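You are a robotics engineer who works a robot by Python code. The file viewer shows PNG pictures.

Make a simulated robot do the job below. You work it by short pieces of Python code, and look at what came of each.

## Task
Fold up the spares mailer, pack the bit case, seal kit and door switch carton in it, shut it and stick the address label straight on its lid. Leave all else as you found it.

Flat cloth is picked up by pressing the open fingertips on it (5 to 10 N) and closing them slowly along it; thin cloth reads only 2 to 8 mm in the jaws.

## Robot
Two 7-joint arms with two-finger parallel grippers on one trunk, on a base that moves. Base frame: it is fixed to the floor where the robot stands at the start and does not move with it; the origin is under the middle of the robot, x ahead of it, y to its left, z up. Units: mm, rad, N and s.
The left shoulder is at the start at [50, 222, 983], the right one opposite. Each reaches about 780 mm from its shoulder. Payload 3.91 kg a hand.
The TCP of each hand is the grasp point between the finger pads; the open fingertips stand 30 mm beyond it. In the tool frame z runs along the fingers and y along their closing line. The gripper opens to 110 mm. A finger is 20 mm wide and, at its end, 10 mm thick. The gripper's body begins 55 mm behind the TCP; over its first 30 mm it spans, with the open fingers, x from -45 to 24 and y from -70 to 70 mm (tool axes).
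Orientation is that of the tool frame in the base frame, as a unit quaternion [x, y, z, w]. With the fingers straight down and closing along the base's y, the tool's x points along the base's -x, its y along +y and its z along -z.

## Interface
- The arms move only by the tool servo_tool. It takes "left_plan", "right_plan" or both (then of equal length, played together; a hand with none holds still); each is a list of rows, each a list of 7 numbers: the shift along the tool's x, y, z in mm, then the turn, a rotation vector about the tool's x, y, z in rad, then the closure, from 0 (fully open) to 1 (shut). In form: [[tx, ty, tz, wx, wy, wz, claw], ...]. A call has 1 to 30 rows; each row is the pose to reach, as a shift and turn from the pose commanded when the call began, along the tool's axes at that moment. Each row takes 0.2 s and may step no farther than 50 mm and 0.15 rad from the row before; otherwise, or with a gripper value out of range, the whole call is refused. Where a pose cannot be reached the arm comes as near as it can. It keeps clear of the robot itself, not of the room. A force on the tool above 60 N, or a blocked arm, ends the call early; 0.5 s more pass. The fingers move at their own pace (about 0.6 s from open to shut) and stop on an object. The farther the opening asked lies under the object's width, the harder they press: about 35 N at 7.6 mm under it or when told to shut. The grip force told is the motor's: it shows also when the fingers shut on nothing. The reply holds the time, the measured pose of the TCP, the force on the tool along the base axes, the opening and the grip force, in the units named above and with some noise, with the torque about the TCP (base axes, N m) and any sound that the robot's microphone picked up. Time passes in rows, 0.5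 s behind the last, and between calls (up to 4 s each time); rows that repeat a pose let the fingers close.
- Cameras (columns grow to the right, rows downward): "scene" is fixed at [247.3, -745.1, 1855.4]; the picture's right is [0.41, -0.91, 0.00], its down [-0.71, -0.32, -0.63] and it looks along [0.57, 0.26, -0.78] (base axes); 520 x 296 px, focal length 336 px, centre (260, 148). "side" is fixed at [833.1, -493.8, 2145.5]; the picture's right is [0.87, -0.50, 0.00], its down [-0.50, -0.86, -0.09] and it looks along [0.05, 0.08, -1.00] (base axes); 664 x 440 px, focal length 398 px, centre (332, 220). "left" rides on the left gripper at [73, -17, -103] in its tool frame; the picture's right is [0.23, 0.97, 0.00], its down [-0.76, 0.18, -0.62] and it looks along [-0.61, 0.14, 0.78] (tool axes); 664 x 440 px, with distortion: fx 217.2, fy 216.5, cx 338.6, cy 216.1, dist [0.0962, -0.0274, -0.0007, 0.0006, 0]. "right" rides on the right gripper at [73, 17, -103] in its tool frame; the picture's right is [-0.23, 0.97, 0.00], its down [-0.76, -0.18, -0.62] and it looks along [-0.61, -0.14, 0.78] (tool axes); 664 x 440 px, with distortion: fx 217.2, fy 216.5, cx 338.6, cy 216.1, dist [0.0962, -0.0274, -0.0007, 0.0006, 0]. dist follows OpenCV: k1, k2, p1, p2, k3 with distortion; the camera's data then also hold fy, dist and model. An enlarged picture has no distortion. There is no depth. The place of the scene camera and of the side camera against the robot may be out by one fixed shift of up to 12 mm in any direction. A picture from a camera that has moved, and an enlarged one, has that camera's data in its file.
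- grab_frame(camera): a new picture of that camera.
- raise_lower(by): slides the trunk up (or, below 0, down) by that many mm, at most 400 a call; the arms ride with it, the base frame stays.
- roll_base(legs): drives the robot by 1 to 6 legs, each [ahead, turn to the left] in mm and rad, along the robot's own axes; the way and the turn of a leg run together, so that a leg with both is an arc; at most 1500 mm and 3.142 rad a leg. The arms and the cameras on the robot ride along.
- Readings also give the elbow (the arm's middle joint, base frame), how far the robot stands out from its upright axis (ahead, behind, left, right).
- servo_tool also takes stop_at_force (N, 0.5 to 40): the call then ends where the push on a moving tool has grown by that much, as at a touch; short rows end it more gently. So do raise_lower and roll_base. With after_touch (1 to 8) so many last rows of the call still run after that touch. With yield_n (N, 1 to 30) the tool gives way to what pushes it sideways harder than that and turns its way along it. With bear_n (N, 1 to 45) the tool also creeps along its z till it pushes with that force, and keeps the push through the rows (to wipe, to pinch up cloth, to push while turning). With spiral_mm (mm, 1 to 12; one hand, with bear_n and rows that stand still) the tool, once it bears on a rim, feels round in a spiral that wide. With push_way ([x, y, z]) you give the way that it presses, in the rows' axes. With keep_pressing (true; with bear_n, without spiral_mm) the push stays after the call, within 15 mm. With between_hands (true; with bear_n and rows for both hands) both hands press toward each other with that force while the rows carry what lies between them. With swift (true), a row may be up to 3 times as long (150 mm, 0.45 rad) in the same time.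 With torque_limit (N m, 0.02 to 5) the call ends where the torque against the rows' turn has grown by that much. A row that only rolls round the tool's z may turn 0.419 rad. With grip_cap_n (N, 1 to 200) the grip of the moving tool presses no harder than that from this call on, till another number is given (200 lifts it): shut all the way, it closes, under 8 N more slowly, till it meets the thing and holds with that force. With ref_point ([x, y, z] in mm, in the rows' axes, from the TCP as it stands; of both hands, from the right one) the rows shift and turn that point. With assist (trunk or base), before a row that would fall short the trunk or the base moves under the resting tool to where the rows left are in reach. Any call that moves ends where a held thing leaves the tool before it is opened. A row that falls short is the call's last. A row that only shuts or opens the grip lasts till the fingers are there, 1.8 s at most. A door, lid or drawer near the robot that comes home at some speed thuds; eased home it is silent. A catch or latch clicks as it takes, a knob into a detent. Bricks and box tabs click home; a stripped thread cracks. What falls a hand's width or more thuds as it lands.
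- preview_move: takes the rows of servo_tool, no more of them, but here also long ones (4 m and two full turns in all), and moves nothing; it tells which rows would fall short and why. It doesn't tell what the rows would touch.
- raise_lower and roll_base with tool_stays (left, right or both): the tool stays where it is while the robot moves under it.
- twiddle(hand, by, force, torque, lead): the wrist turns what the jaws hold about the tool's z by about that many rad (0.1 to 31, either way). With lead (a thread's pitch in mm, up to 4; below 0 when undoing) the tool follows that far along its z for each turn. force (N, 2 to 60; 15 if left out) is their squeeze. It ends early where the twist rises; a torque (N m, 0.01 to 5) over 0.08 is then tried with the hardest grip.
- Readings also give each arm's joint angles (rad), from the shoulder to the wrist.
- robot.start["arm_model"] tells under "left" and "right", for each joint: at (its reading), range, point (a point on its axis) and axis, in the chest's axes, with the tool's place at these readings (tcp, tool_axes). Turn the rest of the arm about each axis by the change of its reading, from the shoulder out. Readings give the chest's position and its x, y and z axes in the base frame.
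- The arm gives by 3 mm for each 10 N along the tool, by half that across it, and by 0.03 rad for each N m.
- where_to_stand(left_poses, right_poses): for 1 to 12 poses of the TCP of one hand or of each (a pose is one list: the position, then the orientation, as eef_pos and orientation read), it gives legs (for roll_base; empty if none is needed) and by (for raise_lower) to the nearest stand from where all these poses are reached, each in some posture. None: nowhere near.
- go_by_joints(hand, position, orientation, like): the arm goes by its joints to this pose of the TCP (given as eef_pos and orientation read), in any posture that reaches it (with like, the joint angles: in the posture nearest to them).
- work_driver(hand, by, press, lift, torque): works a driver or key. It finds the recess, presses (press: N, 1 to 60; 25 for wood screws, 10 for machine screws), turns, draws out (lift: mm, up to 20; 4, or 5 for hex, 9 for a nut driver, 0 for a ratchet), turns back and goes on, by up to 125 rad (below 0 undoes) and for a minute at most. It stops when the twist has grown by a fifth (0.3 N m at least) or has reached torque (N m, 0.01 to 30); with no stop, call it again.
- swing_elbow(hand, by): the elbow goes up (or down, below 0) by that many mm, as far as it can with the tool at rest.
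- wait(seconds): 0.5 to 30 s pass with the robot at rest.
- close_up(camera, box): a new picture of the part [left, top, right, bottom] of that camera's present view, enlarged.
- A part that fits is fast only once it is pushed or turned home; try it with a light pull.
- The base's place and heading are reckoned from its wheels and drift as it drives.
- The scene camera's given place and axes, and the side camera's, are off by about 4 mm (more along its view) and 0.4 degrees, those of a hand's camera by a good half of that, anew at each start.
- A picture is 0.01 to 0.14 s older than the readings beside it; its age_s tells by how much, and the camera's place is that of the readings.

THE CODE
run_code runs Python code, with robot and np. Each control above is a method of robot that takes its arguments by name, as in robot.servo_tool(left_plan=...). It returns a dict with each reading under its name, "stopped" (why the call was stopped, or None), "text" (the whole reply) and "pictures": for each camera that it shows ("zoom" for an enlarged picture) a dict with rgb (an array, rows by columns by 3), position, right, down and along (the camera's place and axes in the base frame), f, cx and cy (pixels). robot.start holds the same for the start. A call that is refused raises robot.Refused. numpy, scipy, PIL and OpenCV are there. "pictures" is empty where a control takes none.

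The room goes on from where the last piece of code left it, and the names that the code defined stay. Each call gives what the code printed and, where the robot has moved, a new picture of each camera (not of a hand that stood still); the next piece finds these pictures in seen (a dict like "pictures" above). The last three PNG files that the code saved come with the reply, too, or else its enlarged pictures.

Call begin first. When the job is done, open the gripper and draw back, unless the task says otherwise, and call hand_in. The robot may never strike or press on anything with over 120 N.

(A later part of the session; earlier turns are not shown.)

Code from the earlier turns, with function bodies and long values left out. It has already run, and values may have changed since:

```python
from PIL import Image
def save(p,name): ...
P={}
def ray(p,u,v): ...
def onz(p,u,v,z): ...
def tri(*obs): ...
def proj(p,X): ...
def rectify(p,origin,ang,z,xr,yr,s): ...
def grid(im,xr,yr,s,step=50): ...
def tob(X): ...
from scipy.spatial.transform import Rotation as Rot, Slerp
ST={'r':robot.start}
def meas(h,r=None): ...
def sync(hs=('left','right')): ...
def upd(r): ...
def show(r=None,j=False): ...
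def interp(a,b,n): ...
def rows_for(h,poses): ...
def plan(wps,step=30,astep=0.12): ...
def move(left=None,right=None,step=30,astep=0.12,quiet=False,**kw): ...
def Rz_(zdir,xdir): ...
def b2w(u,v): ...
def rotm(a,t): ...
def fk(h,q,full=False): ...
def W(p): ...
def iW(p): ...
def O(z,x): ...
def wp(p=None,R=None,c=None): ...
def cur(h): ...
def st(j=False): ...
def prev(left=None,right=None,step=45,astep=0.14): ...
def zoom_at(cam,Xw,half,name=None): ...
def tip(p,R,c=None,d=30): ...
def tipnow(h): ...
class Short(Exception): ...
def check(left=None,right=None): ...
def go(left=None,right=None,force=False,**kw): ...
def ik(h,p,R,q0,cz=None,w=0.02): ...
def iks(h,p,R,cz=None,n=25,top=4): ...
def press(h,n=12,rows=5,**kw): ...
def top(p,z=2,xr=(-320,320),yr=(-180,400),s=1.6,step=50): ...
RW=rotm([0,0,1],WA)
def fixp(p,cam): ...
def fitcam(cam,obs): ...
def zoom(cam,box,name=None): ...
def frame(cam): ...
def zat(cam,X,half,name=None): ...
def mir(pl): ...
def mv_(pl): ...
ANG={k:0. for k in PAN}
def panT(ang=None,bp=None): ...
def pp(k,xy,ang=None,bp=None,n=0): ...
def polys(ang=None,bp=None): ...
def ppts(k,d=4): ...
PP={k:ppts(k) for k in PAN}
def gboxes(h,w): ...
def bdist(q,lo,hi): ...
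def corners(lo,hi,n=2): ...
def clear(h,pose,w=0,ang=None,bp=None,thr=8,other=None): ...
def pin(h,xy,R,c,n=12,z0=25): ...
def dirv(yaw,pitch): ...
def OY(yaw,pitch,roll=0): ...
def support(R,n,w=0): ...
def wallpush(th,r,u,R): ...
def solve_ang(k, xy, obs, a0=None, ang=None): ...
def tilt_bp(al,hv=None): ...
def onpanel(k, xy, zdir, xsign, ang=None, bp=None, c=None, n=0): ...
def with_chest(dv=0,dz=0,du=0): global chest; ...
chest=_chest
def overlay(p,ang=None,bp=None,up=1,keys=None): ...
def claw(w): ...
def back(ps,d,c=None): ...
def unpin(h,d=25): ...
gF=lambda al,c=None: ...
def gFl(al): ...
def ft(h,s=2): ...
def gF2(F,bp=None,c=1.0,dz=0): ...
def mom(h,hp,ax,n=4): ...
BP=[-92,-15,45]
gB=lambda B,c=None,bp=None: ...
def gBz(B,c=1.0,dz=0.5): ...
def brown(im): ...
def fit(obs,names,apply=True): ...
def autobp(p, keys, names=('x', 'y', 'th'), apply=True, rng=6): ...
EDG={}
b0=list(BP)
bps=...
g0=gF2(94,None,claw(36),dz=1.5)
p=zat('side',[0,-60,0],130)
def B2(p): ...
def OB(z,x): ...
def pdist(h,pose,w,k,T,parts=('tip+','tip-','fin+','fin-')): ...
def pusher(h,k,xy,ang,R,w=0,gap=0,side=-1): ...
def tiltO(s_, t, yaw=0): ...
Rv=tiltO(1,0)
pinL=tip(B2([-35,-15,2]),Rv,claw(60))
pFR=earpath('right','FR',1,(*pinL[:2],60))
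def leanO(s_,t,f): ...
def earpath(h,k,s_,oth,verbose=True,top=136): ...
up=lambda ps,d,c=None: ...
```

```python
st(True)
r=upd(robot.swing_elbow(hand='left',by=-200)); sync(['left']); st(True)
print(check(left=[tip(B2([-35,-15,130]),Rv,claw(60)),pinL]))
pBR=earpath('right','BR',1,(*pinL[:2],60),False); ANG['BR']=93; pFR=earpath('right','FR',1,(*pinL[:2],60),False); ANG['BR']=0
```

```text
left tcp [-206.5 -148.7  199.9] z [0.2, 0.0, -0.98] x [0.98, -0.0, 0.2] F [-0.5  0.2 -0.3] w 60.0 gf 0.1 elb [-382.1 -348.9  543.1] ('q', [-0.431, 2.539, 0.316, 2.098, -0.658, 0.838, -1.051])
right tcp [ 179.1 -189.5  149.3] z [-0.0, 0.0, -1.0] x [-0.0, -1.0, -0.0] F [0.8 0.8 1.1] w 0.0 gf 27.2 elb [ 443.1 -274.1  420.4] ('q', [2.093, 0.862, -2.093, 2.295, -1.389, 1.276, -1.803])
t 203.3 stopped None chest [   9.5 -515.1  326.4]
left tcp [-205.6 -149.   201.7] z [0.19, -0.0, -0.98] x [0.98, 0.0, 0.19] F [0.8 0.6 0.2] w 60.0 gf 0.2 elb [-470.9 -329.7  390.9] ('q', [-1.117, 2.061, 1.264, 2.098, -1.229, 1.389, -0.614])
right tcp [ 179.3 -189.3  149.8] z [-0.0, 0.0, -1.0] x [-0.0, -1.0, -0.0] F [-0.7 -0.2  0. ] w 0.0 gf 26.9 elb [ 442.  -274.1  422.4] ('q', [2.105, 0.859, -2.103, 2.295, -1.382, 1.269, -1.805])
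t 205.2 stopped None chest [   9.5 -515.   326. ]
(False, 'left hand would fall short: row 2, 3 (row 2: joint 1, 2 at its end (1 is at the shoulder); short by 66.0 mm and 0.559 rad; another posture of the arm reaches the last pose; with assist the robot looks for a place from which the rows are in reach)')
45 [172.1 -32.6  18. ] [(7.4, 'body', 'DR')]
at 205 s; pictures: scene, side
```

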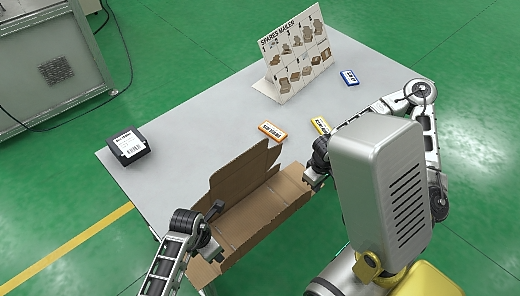

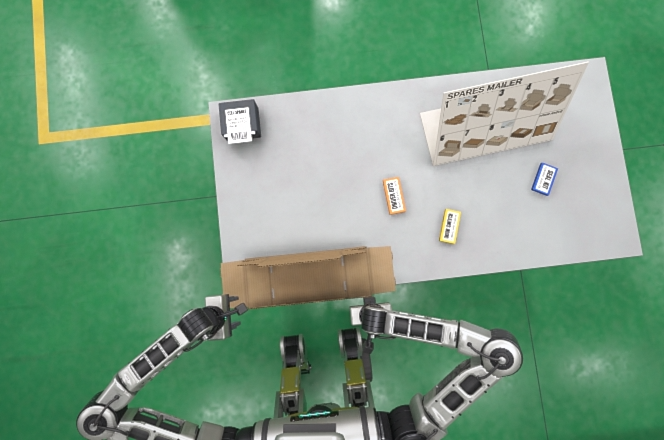

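```python
def qnow(h): return np.array(ST['r'][h+'_joint angles'])
def jsweep(h,q1,n=12):
    c,Rc=chest(); q0=qnow(h)
    for s_ in np.linspace(0,1,n):
        p,R_,pts,_=fk(h,q0+(q1-q0)*s_,True); print('  ',iW(Rc@(p+R_[:,2]*30)+c),'wrist',iW(Rc@pts[5]+c),'elb',iW(Rc@pts[3]+c))
def byj(h,ps,like):
    r=upd(robot.go_by_joints(hand=h,position=[float(x) for x in ps[0]],orientation=[float(x) for x in Rot.from_matrix(ps[1]).as_quat()],like=[float(x) for x in like])); sync([h]); print(r['stopped'])
Rt=O([0.2,0,-1],[1,0,0])
go(left=[tip([-420,-230,200],Rt,claw(60))]); st(True)
tg=tip([-420,-230,200],Rt)
q0=qnow('left'); q1,e,el,wr=ik('left',tg[0],tg[1],[q0[0]+np.pi,np.pi-q0[1],q0[2]-np.pi,*q0[3:]]); print(np.round(q1,2).tolist(),e); jsweep('left',q1,7)
```

```text
left tcp [-425.8 -231.2  227.8] z [0.2, 0.0, -0.98] x [0.98, -0.0, 0.2] F [0.1 0.3 1.1] w 60.0 gf 0.0 elb [-507.4 -490.4  289.5] ('q', [-0.682, 1.388, 1.096, 1.976, -1.339, 1.941, -1.243])
right tcp [ 179.2 -189.5  149.3] z [-0.0, 0.0, -1.0] x [-0.0, -1.0, -0.0] F [-0.   0.3 -0.6] w 0.0 gf 27.8 elb [ 440.7 -271.7  424.3] ('q', [2.1, 0.859, -2.107, 2.295, -1.388, 1.265, -1.803])
t 207.2 stopped None chest [   8.3 -515.3  325.5]
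[2.46, 1.74, -2.04, 1.97, -1.33, 1.94, -1.23] 4.239367708129326e-07
   [-421.9 -231.2  195.5] wrist [-465.  -231.3  411.3] elb [-510.2 -490.1  291.3]
   [-400.5 -211.8  201.1] wrist [-439.7 -209.2  417.6] elb [-511.5 -461.6  297.1]
   [-396.5 -204.   213.1] wrist [-422.4 -200.2  431.6] elb [-512.1 -448.9  315.5]
   [-407.2 -207.6  224. ] wrist [-421.1 -204.   443.5] elb [-512.5 -454.4  332.4]
   [-422.7 -219.1  226.7] wrist [-434.5 -216.2  446.4] elb [-512.8 -471.3  336.1]
   [-430.2 -230.   217.5] wrist [-453.  -228.5  436.3] elb [-512.4 -486.8  321.7]
   [-420. -230.  200.] wrist [-463.1 -230.   415.8] elb [-510.7 -487.6  294.3]
at 207 s; pictures: scene, left, side
```

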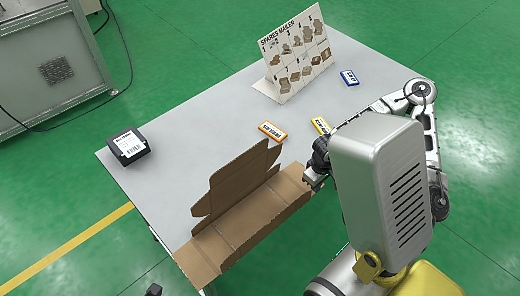

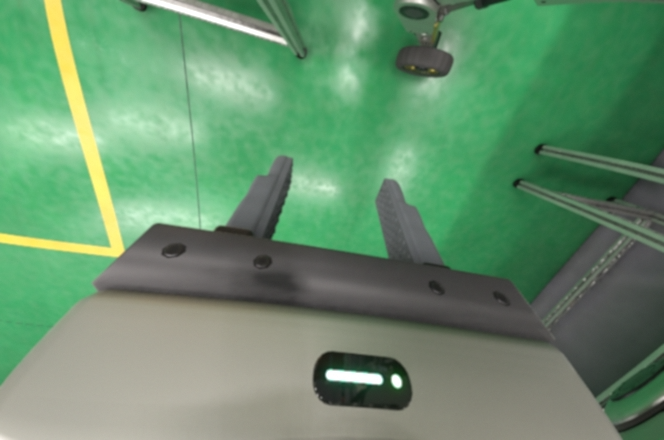

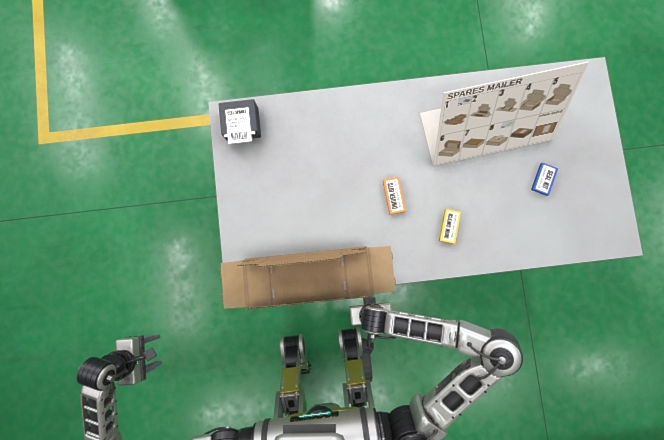

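```python
byj('left',tg,q1); st(True)
go(left=[tip([-200,-150,150],Rt,claw(60))]); go(left=[tip(B2([-35,-15,130]),Rv,claw(60))]); st(True)
pin('left',B2([-35,-15,0])[:2],Rv,claw(60),n=20); st(True)
print(check(right=[up(pBR[0],110)]+pBR))
wps=[tip([300,-120,150],leanO(1,25,0),1),tip([290,24,90],leanO(1,38,-8),1),tip([230,24,28],leanO(1,38,-8),1),pBR[0]]
print([c for q in plan({'right':wps})['right'] for c in clear('right',q,0)])
print(check(right=wps+pBR))
```

```text
None
left tcp [-426.3 -231.   229. ] z [0.19, 0.0, -0.98] x [0.98, 0.0, 0.19] F [-1.  -0.7 -0.8] w 60.0 gf 0.2 elb [-508.2 -491.5  295.1] ('q', [2.309, 1.728, -1.89, 1.969, -1.306, 1.93, -1.236])
right tcp [ 179.2 -190.5  147.5] z [-0.0, 0.0, -1.0] x [-0.0, -1.0, -0.0] F [ 0.4 -0.5 -0.4] w 0.0 gf 27.2 elb [ 444.  -273.7  421.2] ('q', [2.112, 0.86, -2.098, 2.293, -1.37, 1.278, -1.81])
t 213.8 stopped None chest [  11.  -516.5  318.9]
left tcp [-33.1 -96.8 160.8] z [0.0, -0.01, -1.0] x [-0.0, -1.0, 0.01] F [-0.1 -0.4 -0.7] w 60.0 gf 0.0 elb [-299.3 -194.4  398.4] ('q', [1.868, 0.344, -1.829, 1.709, -1.307, 1.384, -1.862])
right tcp [ 178.5 -189.   148.1] z [-0.0, 0.0, -1.0] x [-0.0, -1.0, -0.0] F [-0.1  1.1  0. ] w 0.0 gf 28.2 elb [ 441.4 -272.5  415.9] ('q', [2.114, 0.86, -2.096, 2.293, -1.367, 1.279, -1.81])
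t 219.3 stopped None chest [   8.4 -513.9  319.7]
[]
pinned [-32.7 -97.5   1.7]
left tcp [-32.7 -97.6  31.7] z [0.0, 0.0, -1.0] x [-0.0, -1.0, -0.0] F [-4.  -4.1 22.6] w 60.0 gf 0.1 elb [-286.5 -178.4  332.4] ('q', [1.639, 0.29, -1.988, 1.655, -1.532, 1.169, -1.819])
right tcp [ 179.3 -190.   149.1] z [0.0, 0.0, -1.0] x [-0.0, -1.0, -0.0] F [-0.3  0.3  0.3] w 0.0 gf 27.5 elb [ 441.3 -275.2  420.3] ('q', [2.11, 0.86, -2.098, 2.293, -1.374, 1.276, -1.808])
t 223.9 stopped None chest [   9.3 -515.5  320.9]
(True, 'every row is in reach')
[]
(False, 'right hand would fall short: row 2 (row 2: joint 7 at its end (1 is at the shoulder); short by 6.0 mm and 0.017 rad; another posture of the arm reaches the last pose; with assist the robot looks for a place from which the rows are in reach)')
at 224 s; pictures: scene, left, side
```

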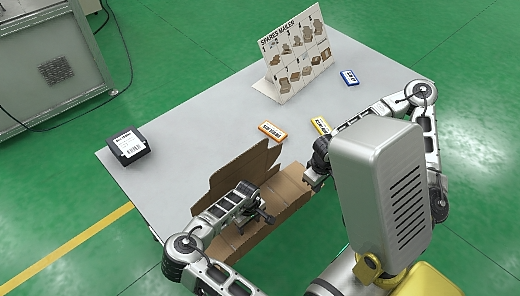

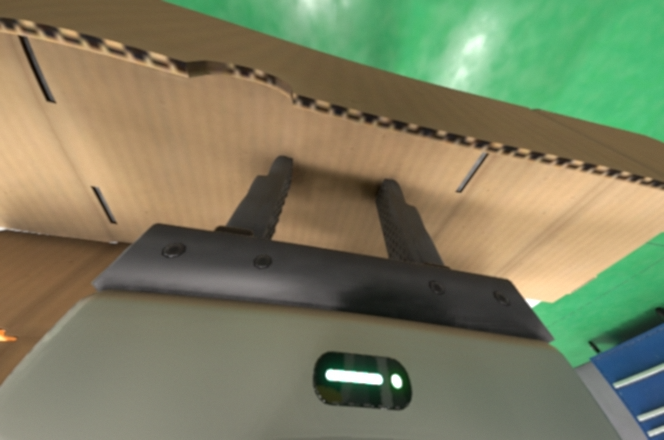

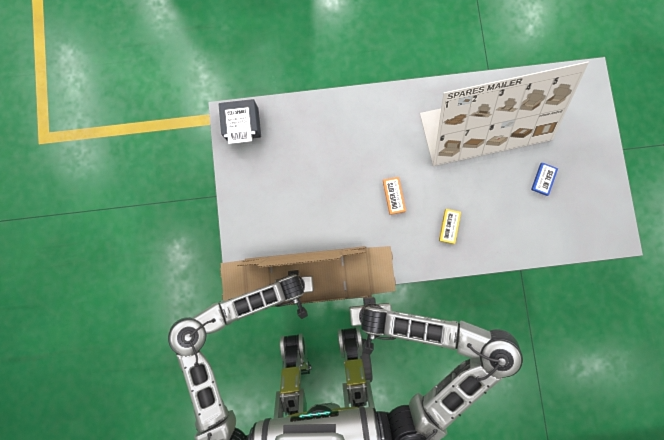

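```python
wps=[tip([240,-110,130],leanO(1,25,0),1),tip([232,20,80],leanO(1,38,-8),1),tip([205,22,35],leanO(1,38,-8),1),pBR[0]]
print([c for q in plan({'right':wps})['right'] for c in clear('right',q,0)])
go(right=wps,step=25); st()
go(right=pBR[1:6],step=7,astep=0.06); st()
a1=overlay(zat('side',[120,-60,40],60),{'BR':60})
go(right=pBR[6:],step=7,astep=0.06); st()
a2=overlay(frame('right'),{'BR':136})
go(right=pBR[::-1][1:5],step=9,astep=0.08); st()
a3=overlay(frame('right'),{'BR':93})
Image.fromarray(np.hstack([a2,a3])).save('a.png'); Image.fromarray(a1).save('b.png')
```

```text
[]
left tcp [-32.6 -97.5  31.7] z [0.0, -0.0, -1.0] x [-0.0, -1.0, 0.0] F [-3.3 -3.5 20.1] w 60.0 gf 0.3 elb [-284.  -181.1  335.7] 
right tcp [198.8  24.3  45.3] z [-0.61, -0.11, -0.78] x [0.07, -0.99, 0.08] F [-0.1 -0.6 -0.7] w 0.0 gf 27.2 elb [ 399.6 -222.3  258.8] 
t 228.2 stopped None chest [   9.2 -514.7  319.7]
left tcp [-32.9 -99.5  30.6] z [0.0, -0.0, -1.0] x [-0.02, -1.0, 0.0] F [-4.6 -4.7 21.3] w 60.4 gf 0.2 elb [-284.  -181.1  335.7] 
right tcp [178.8 -47.6  43.4] z [-0.49, 0.18, -0.85] x [-0.09, -0.98, -0.15] F [1.1 3.9 3.3] w 0.0 gf 27.5 elb [ 467.2 -280.8  280. ] 
t 231.4 stopped None chest [   9.2 -514.8  319.7]
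left tcp [-32.9 -99.3  30.6] z [0.0, -0.0, -1.0] x [-0.02, -1.0, 0.0] F [-3.9 -5.1 20.1] w 60.4 gf 0.6 elb [-284.  -181.1  335.7] 
right tcp [ 99.4 -60.5  44.5] z [-0.08, 0.3, -0.95] x [-0.03, -0.96, -0.29] F [ 1.2 -0.3  0.6] w 0.0 gf 27.5 elb [ 378.3 -204.8  291.9] 
t 234.6 stopped None chest [   9.3 -515.   319.7]
left tcp [-32.7 -99.   30.6] z [-0.0, -0.0, -1.0] x [-0.01, -1.0, 0.0] F [-3.7 -5.4 20.5] w 60.4 gf 0.4 elb [-283.1 -181.8  335.3] 
right tcp [162.3 -60.2  41.1] z [-0.36, 0.28, -0.89] x [-0.1, -0.96, -0.26] F [-0.   0.3  0.3] w 0.0 gf 27.8 elb [ 460.2 -269.2  287.1] 
t 236.9 stopped None chest [   8.4 -517.8  317. ]
at 237 s; pictures: scene, right, side, a.png, b.png
```

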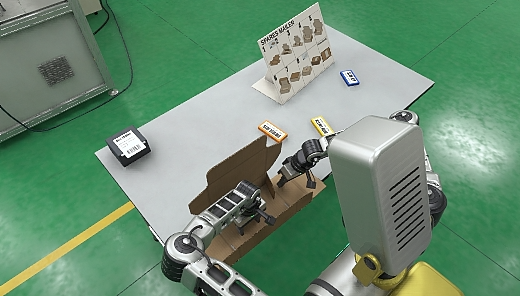

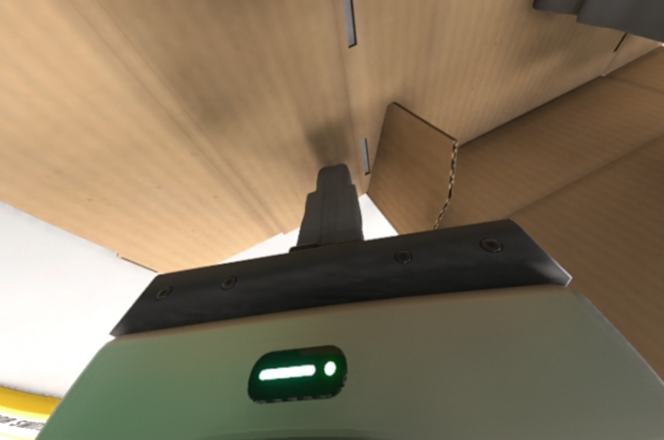

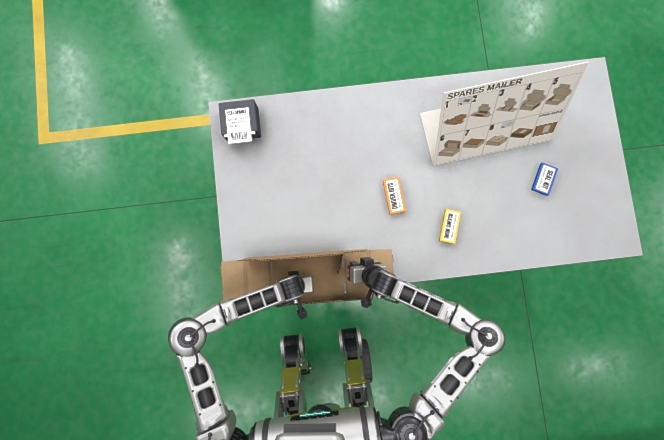

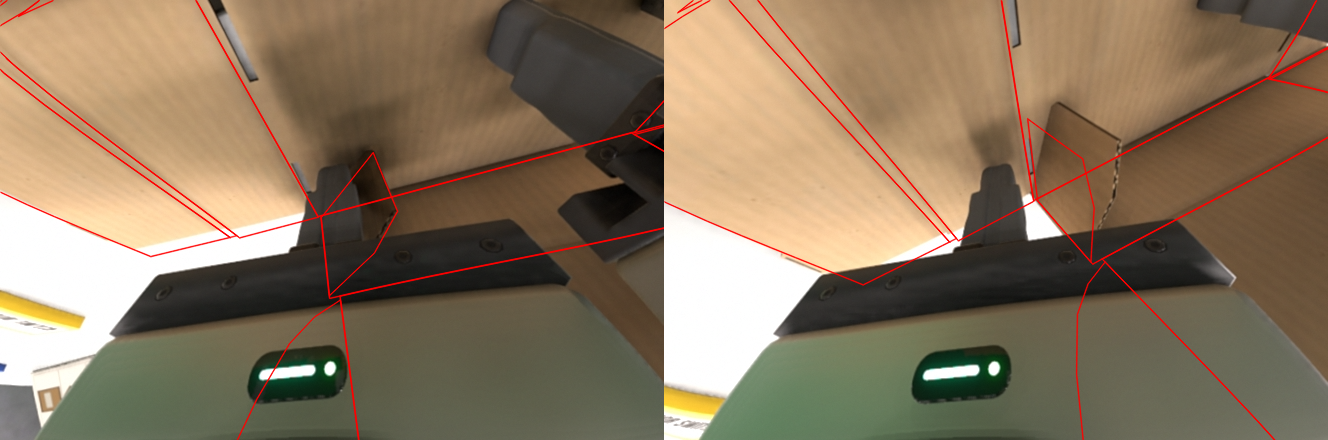

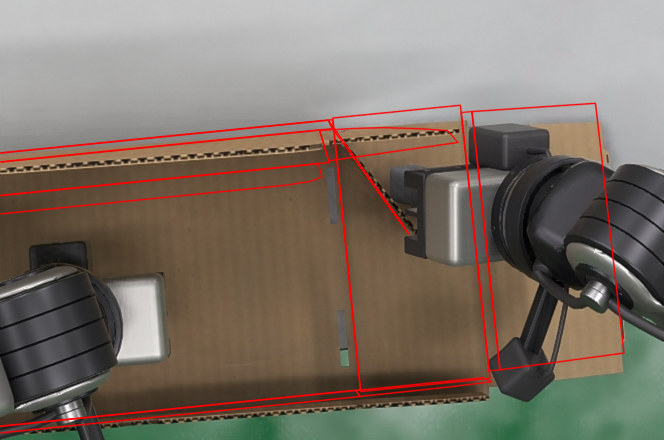

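```python
go(right=[tip([215,-80,110],leanO(1,15,5),1),tip([300,-190,140],leanO(1,0,0),1)]); 
p=zat('side',[0,-60,0],130); autobp(p,EDG['R']+EDG['L'][:1]+EDG['L'][2:],rng=14)
pz=zat('side',[90,-70,40],56,'pz'); Image.fromarray(overlay(pz,{'BR':105},up=1.5)).save('a.png'); Image.fromarray(overlay(p,{'BR':105},up=1.5)).save('b.png')
```

```text
{'x': 0.8, 'y': -84.6, 'th': -1.6} n 60 med 0.17
at 239 s; pictures: scene, right, side, pz.png, a.png, b.png
```

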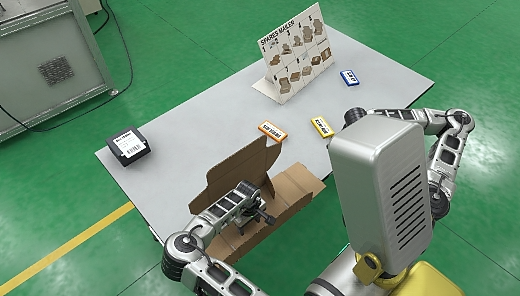

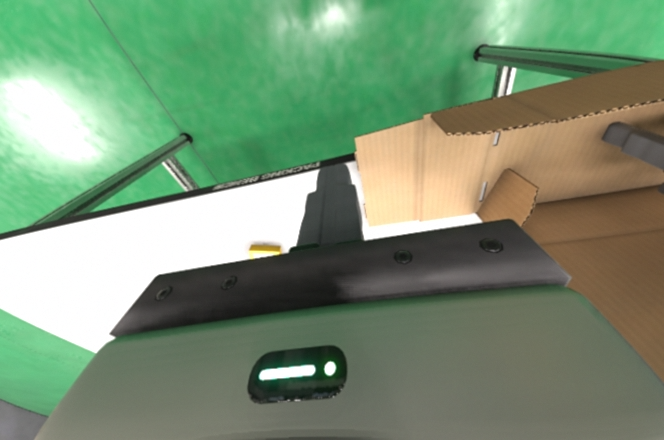

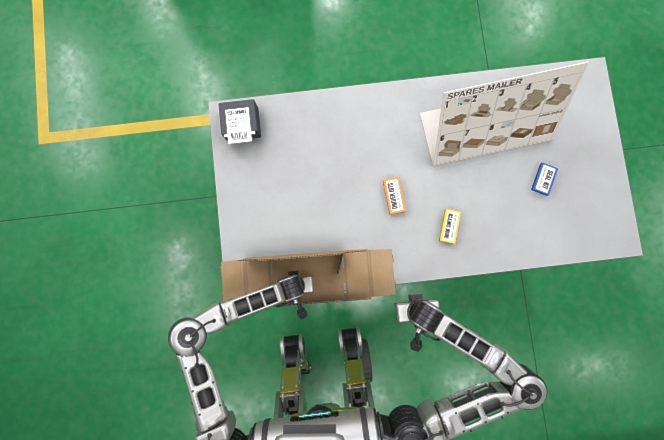

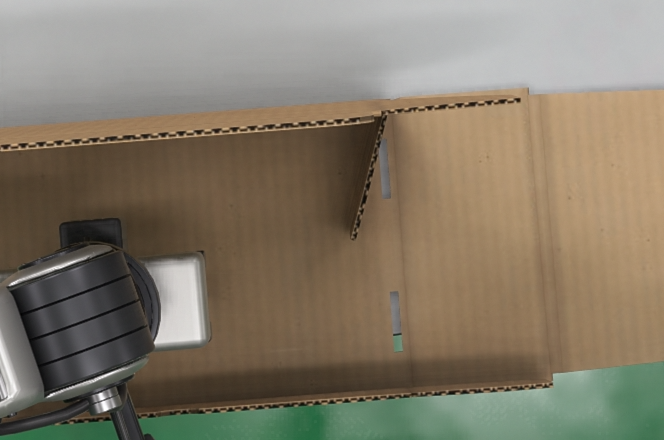

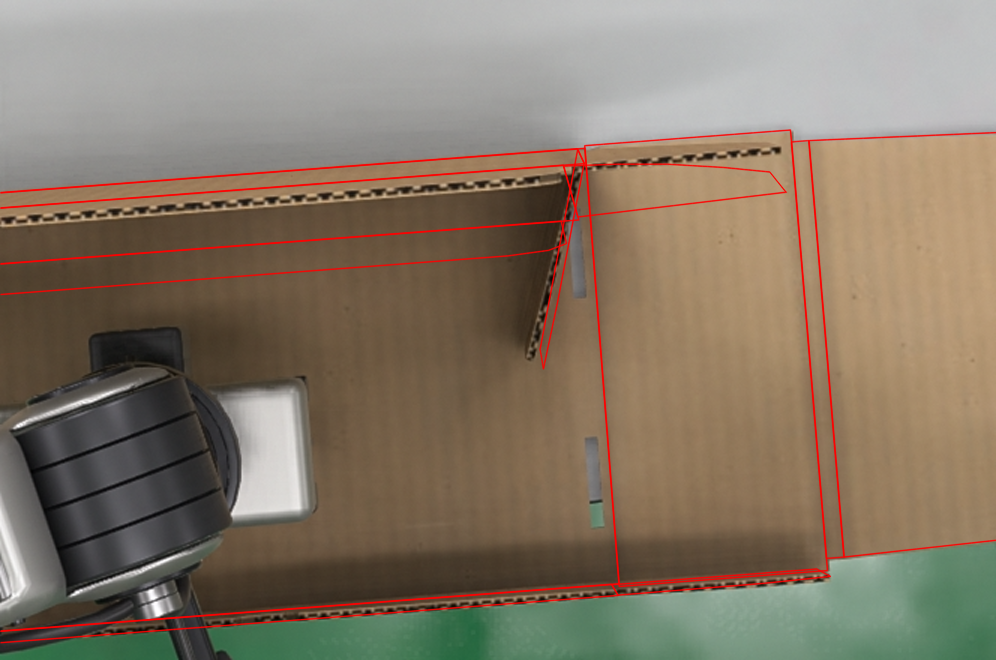

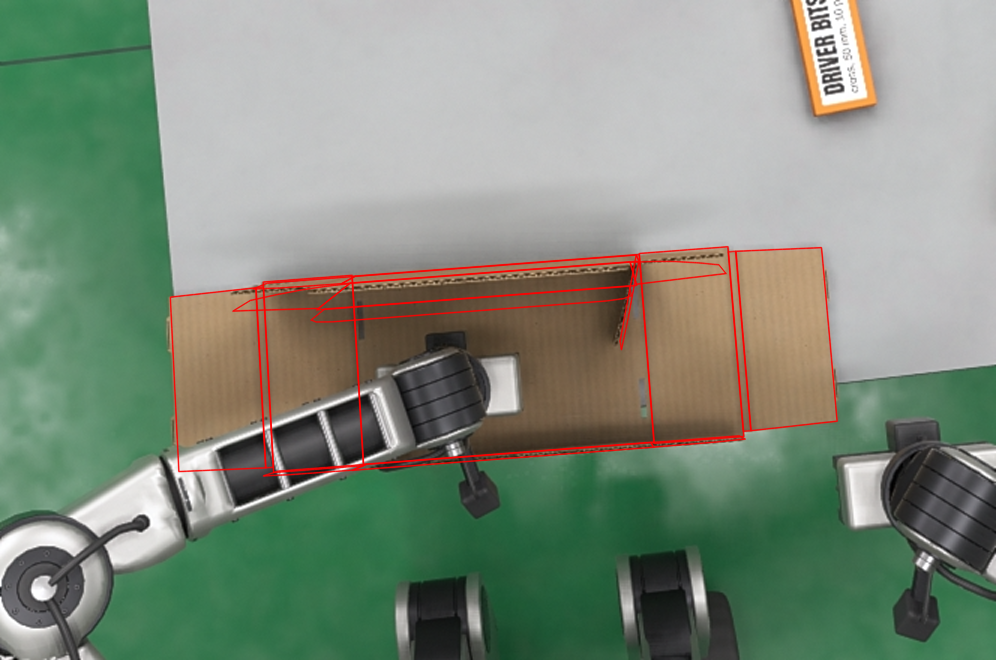

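```python
ANG.update({'B':91,'F':91.5,'BR':108,'lid':1})
oth=(*meas('left'),60)
def earpath(h,k,s_,oth,verbose=True,top=123):
    front=k[0]=='F'; out=[]
    for e in [-12]+list(range(0,top-6,15))+[top]:
        R=leanO(s_,0,0) if front else leanO(s_,np.interp(e,[0,45,105],[38,38,5]),np.interp(e,[0,30,75],[-8,0,15]))
        ps=pusher(h,k,(s_*np.interp(e,[0,60],[184,178]),(-1 if front else 1)*(81.5+20)),{k:e},R); out.append(ps)
        cl=[c for c in clear(h,ps,0,{k:max(e,0)},other=oth) if not (c[2]==k and c[1][:3] in('tip','fin'))]
        if verbose or cl: print(e,iW(ps[0]+ps[1][:,2]*30),cl)
    return out
pFR=earpath('right','FR',1,oth,False)
p0=(pFR[0][0]+RW@np.array([0,-8,0]),pFR[0][1],1)
go(right=[up(p0,90),p0],step=25); 
go(right=pFR[:6],step=7); st()
go(right=pFR[6:],step=7); st()
a1=overlay(frame('right'),{'FR':123})
go(right=pFR[::-1][1:5],step=9); 
go(right=[up(pFR[-5],95)],step=25); go(right=[tip([280,-190,140],leanO(1,0,0),1)])
p=zat('side',[0,-60,0],130); autobp(p,EDG['R']+EDG['L'][:1]+EDG['L'][2:],rng=10)
pz=zat('side',[90,-70,40],56); Image.fromarray(overlay(pz,{'FR':90},up=1.5)).save('a.png'); Image.fromarray(a1).save('b.png')
```

```text
! right off by 9.6 0.024 stopped None
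left tcp [-35.1 -91.   31.9] z [0.0, 0.02, -1.0] x [0.01, -1.0, -0.02] F [-8.2  8.  20.1] w 60.0 gf 0.1 elb [-288.7 -180.1  333. ] 
right tcp [ 175.8 -136.7   47.5] z [0.02, -0.01, -1.0] x [-0.03, -1.0, 0.01] F [ 15.1 -10.2   4.6] w 0.0 gf 26.8 elb [ 429.7 -242.   303.8] 
t 244.8 stopped None chest [  10.3 -516.3  312.9]
left tcp [-36.3 -91.5  33.3] z [0.0, 0.01, -1.0] x [0.0, -1.0, -0.01] F [-14.2   7.   19.6] w 57.9 gf 0.0 elb [-286.7 -179.6  336.7] 
right tcp [ 114.7 -110.4   50.6] z [0.01, 0.0, -1.0] x [-0.03, -1.0, -0.0] F [23.9 -6.1  4.5] w 0.0 gf 27.3 elb [ 376.8 -203.9  304.7] 
t 247.5 stopped None chest [  10.7 -515.4  316.7]
! right off by 8.2 0.024 stopped None
numpy/_core/fromnumeric.py:3860: RuntimeWarning: Mean of empty slice.
  return _methods._mean(a, axis=axis, dtype=dtype,
numpy/_core/_methods.py:144: RuntimeWarning: invalid value encountered in scalar divide
  ret = ret.dtype.type(ret / rcount)
{'x': -294.8, 'y': 264.2, 'th': -91.5} n 0 med nan
at 252 s; pictures: scene, right, left, side, a.png, b.png
```

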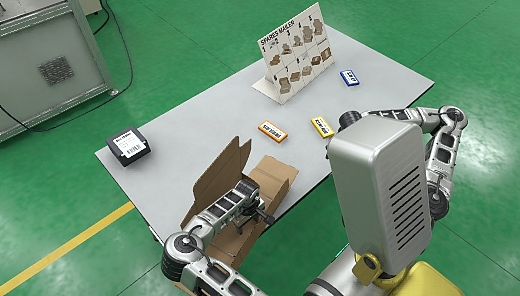

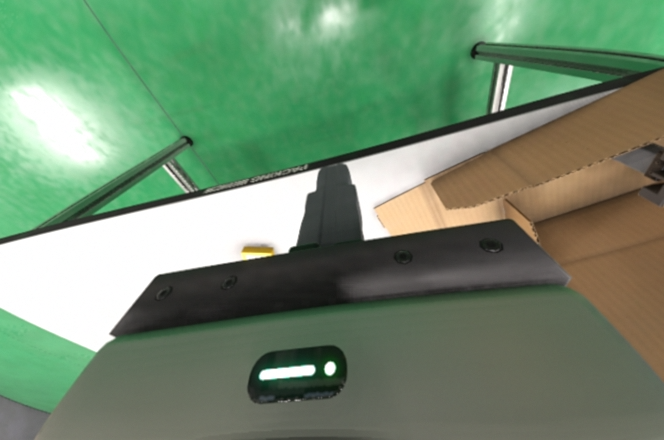

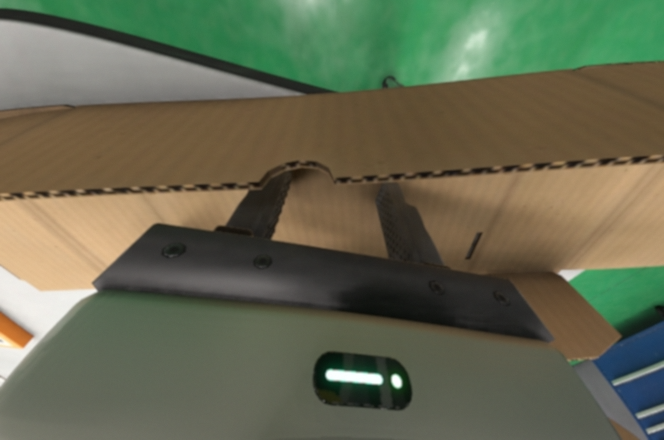

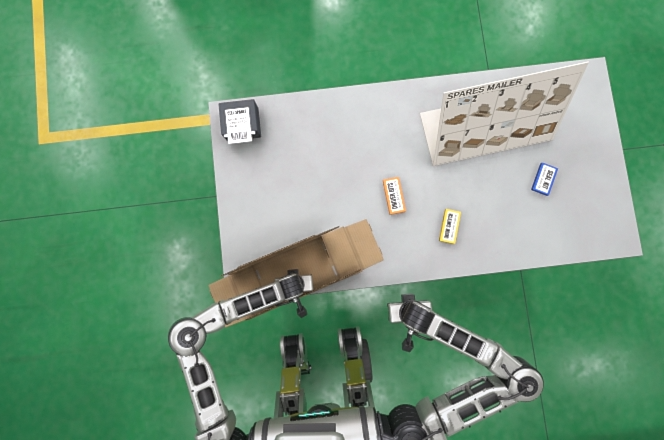

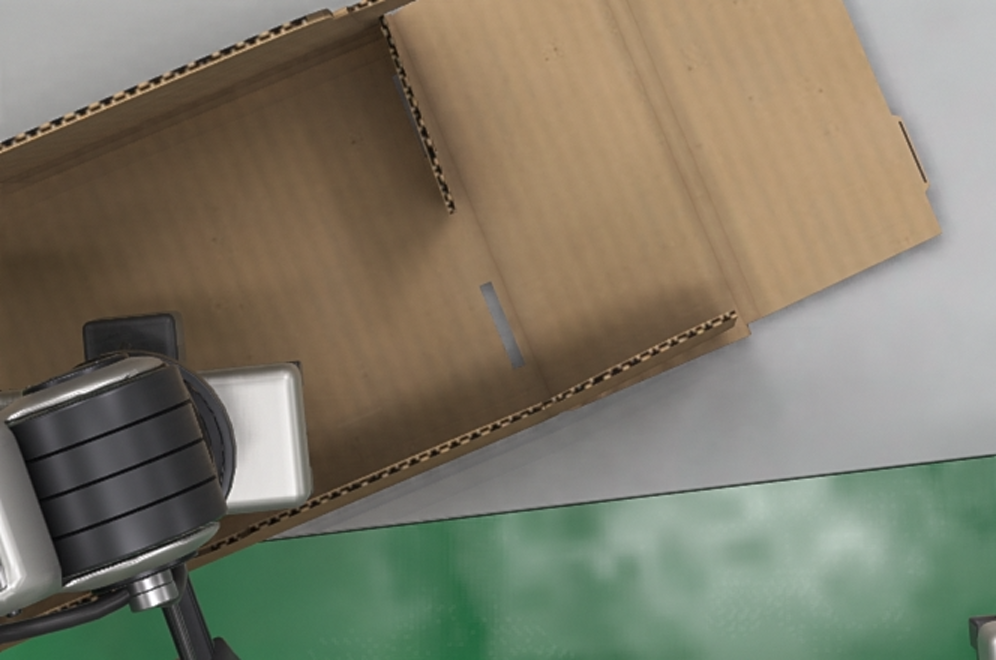

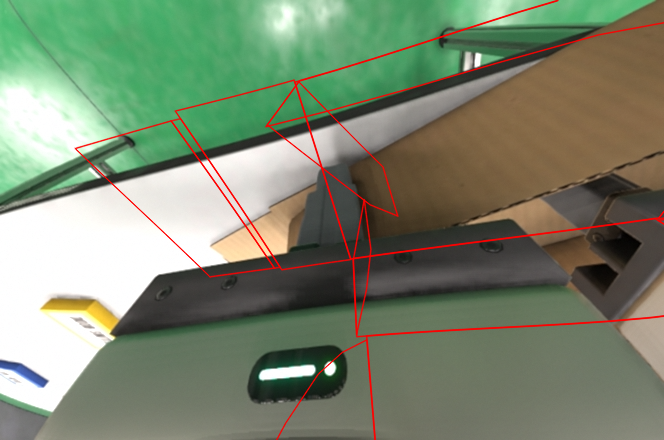

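```python
st(); unpin('left',20); go(left=[tip([-36,-92,130],Rv)]); go(left=[tip([-300,-220,150],Rv)])
p=zat('side',[0,-60,0],130,'p'); 
for xy in [(286.7,75.5),(286.7,-75.5)]: pass
im=top(p,2,(-340,320),(-280,130),1.6); Image.fromarray(im).save('a.png')
```

```text
left tcp [-33.9 -92.8  31.1] z [-0.0, 0.01, -1.0] x [-0.0, -1.0, -0.01] F [-6.3  4.1 20.1] w 60.3 gf 1.0 elb [-284.8 -177.7  335.3] 
right tcp [ 281.6 -190.7  170.5] z [0.0, 0.0, -1.0] x [-0.03, -1.0, -0.0] F [ 0.4 -0.9 -0.4] w 0.0 gf 27.0 elb [ 511.1 -363.3  333.9] 
t 252.2 stopped None chest [   9.5 -516.3  320.1]
at 257 s; pictures: scene, left, side, p.png, a.png
```

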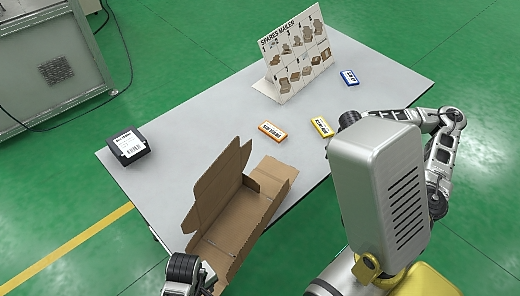

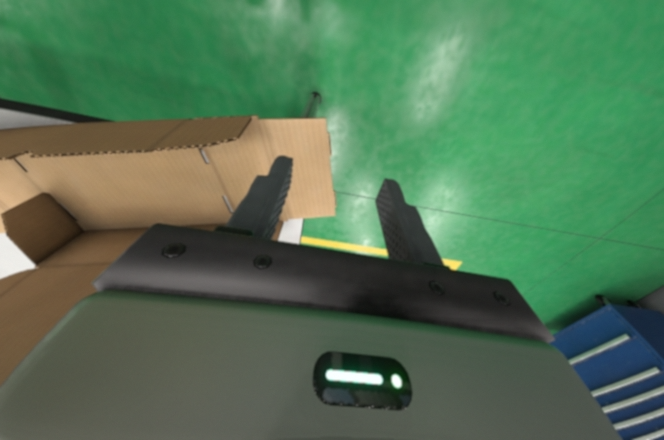

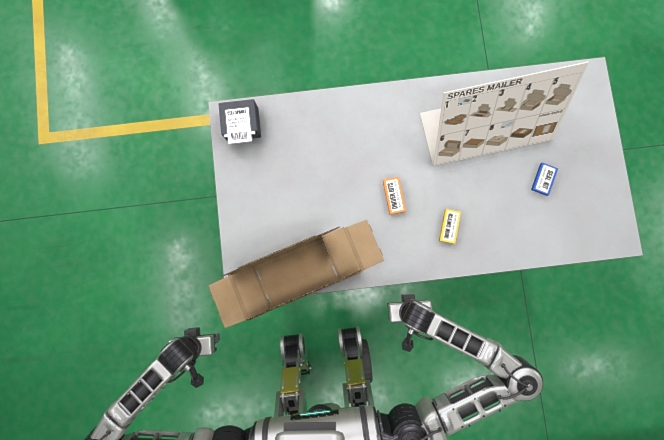

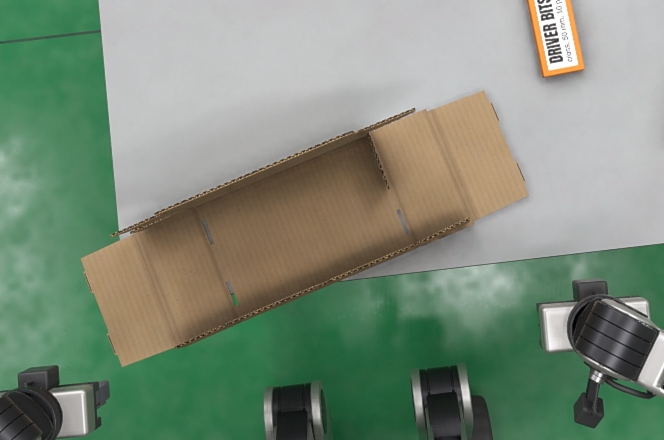

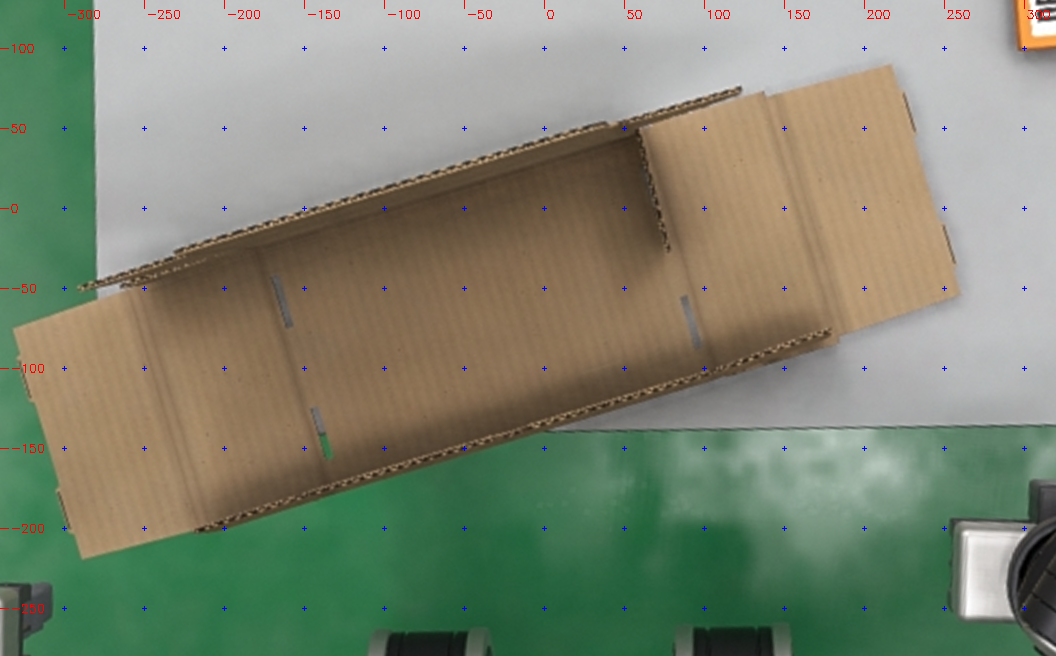

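```python
BP[:]=[-36,-65,16.7]; ANG.update({'BR':93,'F':96,'B':90,'FR':2,'lid':0})
_autobp=autobp
def autobp(p,keys,names=('x','y','th'),rng=6):
    b0=list(BP);a0=dict(ANG)
    try: _autobp(p,keys,names,rng=rng)
    except Exception as e: print('fit failed',e); BP[:]=b0
    if np.linalg.norm(np.array(BP)-b0)>25: print('FIT REJECTED'); BP[:]=b0; ANG.update(a0)
autobp(P['p'],EDG['L']+EDG['R'])
g0=gF2(96,None,claw(40),dz=1.5)
go(right=[tip([170,-140,150],O([-0.3,0,-1],[-0.7,-0.7,0]),claw(40))]); go(right=[back(g0,70)]); go(right=[g0],step=15,stop_at_force=5); st()
go(right=[gF2(96,None,1.0,dz=1.5)]*3); st()
b0=list(BP); bps=[[np.interp(s_,[0,1],[b0[0],0]),np.interp(s_,[0,1],[b0[1],-81]),np.interp(s_,[0,1],[b0[2],0])] for s_ in np.linspace(0.2,1,5)]
go(right=[gF2(94,b,dz=2.0) for b in bps],step=10,astep=0.05); BP[:]=[0,-81,0]
go(right=[gF2(81,None,dz=2.5),gF2(88,None,dz=2.5)],step=5,astep=0.04); st()
g0=gF2(88,None,claw(36),dz=1.5); go(right=[g0,g0]); go(right=[back(g0,70)],step=15); go(right=[tip([260,-170,150],O([0,0,-1],[-1,-0.3,0]),claw(30))])
ANG['F']=89
p=zat('side',[0,-60,0],130); autobp(p,EDG['L']+EDG['R'],rng=9)
Image.fromarray(overlay(zat('side',[0,-80,0],85),up=1.7)).save('a.png')
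```

```text
{'x': -35.5, 'y': -64.3, 'th': 16.7} n 72 med 0.2
left tcp [-300.7 -220.2  179.6] z [0.0, -0.0, -1.0] x [-0.0, -1.0, 0.0] F [ 0.2 -0.  -0.2] w 60.2 gf 0.0 elb [-505.4 -416.2  341.1] 
right tcp [ -40.4 -144.2   69.8] z [-0.66, -0.27, -0.7] x [-0.7, -0.13, 0.7] F [0.9 0.4 0. ] w 40.1 gf 0.1 elb [ 345.1 -191.5  264.4] 
t 264.7 stopped None chest [  10.7 -514.7  315.6]
left tcp [-300.6 -220.3  179.6] z [0.0, -0.0, -1.0] x [-0.0, -1.0, 0.0] F [-0.3  0.3 -0.5] w 60.2 gf 0.0 elb [-505.4 -416.2  341.1] 
right tcp [ -40.4 -144.3   69.7] z [-0.66, -0.27, -0.7] x [-0.7, -0.13, 0.7] F [-0.5  0.4 -1. ] w 2.6 gf 35.4 elb [ 345.1 -191.5  264.4] 
t 265.9 stopped None chest [  10.7 -514.7  315.6]
left tcp [-300.7 -220.1  179.6] z [0.0, -0.0, -1.0] x [-0.0, -1.0, 0.0] F [-0.2 -0.4 -0.3] w 60.2 gf 0.0 elb [-506.9 -419.9  340.3] 
right tcp [ -28.9 -164.4   74.5] z [-0.71, 0.03, -0.71] x [-0.71, -0.02, 0.71] F [-0.4 -0.1 -0.1] w 2.6 gf 34.6 elb [ 376.4 -198.2  307.1] 
t 270.9 stopped None chest [   8.9 -515.8  312.6]
{'x': -0.4, 'y': -81.2, 'th': -0.3} n 67 med 0.31
at 275 s; pictures: scene, right, side, a.png
```

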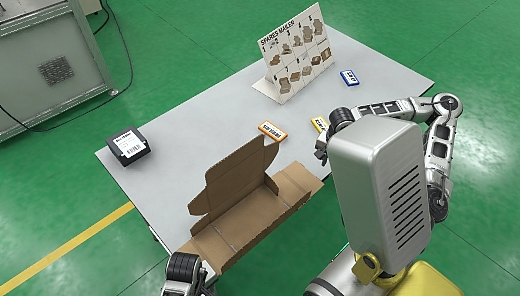

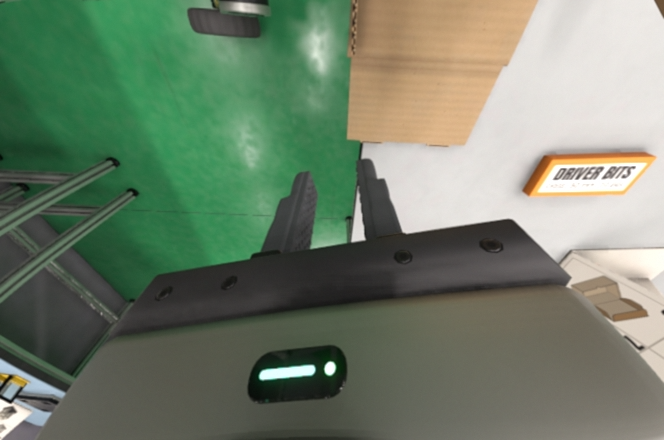

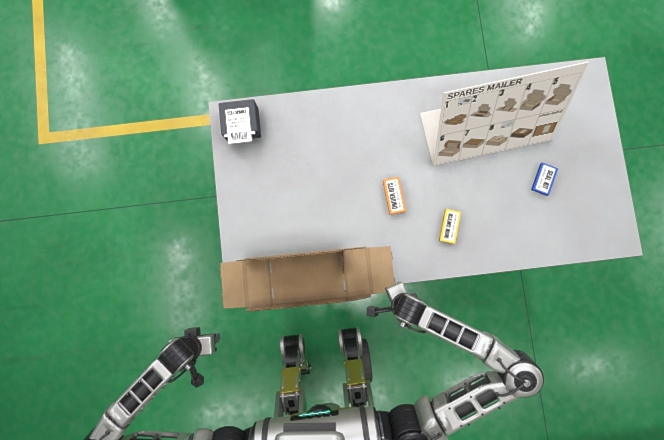

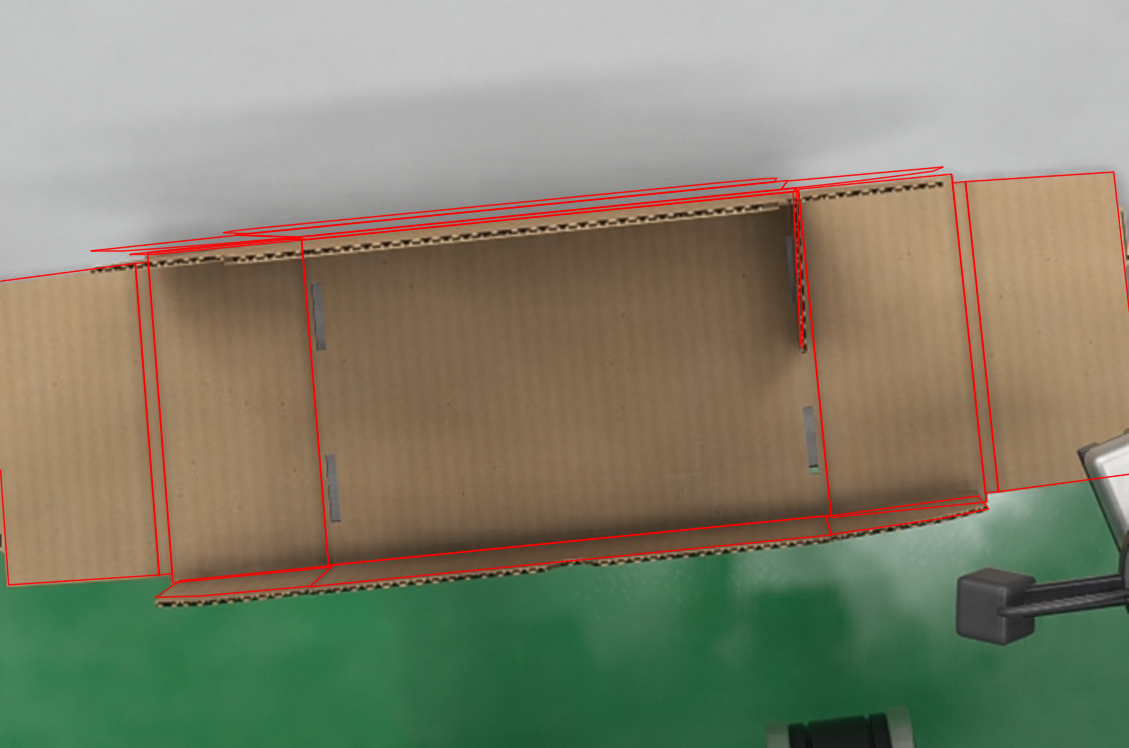

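```python
ANG.update({'F':87,'B':92,'FR':1,'BR':92})
Rv=tiltO(1,0)
pinL=tip(B2([-42,-10,2]),Rv,claw(100)); print(clear('left',pinL,100))
def fork(k,s_,e,w,F=88):
    return onpanel(k,(s_*170,-(81.5+50)),(0,1),s_*XS,{k:e,'F':F},None,claw(w))
XS=1; print((RW.T@fork('FR',1,0,4)[1])[:,0])
if (RW.T@fork('FR',1,0,4)[1])[0,0]>0: XS=-1
for e in (0,45,90,115,132): print(e,[c for c in clear('right',fork('FR',1,e,4),4,{'FR':e},other=(*pinL[:2],100)) if c[2]!='FR'])
go(left=[up(pinL,125)]); pin('left',B2([-42,-10,0])[:2],Rv,claw(100),n=25)
go(right=[up(fork('FR',1,0,26),75)]); go(right=[fork('FR',1,0,26)],step=10,stop_at_force=4); st(True)
print(check(right=[fork('FR',1,e,4) for e in range(0,133,22)]))
Image.fromarray(overlay(frame('right'),up=1.3)).save('a.png')
```

```text
[(0.0, 'tip+', 'base'), (0.0, 'tip-', 'base'), (3.0, 'tip+', 'table'), (3.0, 'tip-', 'table')]
[-1.  0.  0.]
0 []
45 []
90 []
115 []
132 [(18.9, 'w2', 'OTHER w2')]
[]
pinned [-42.5 -89.8   1.7]
left tcp [-42.4 -89.8  31.7] z [-0.0, 0.0, -1.0] x [-0.0, -1.0, -0.0] F [-4.2 -3.9 24.7] w 100.1 gf 0.0 elb [-297.3 -182.   331.1] ('q', [1.637, 0.312, -1.984, 1.639, -1.531, 1.175, -1.859])
right tcp [ 170.8 -165.6   50.8] z [0.0, 0.03, -1.0] x [-1.0, 0.01, -0.0] F [-0.4  0.4 -0.2] w 25.6 gf 0.1 elb [ 428.7 -236.9  357.1] ('q', [1.784, 0.784, -2.122, 2.169, -1.703, 1.154, -0.169])
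t 287.9 stopped None chest [   9.8 -515.9  320.8]
(True, 'every row is in reach')
at 288 s; pictures: scene, right, left, side, a.png
```

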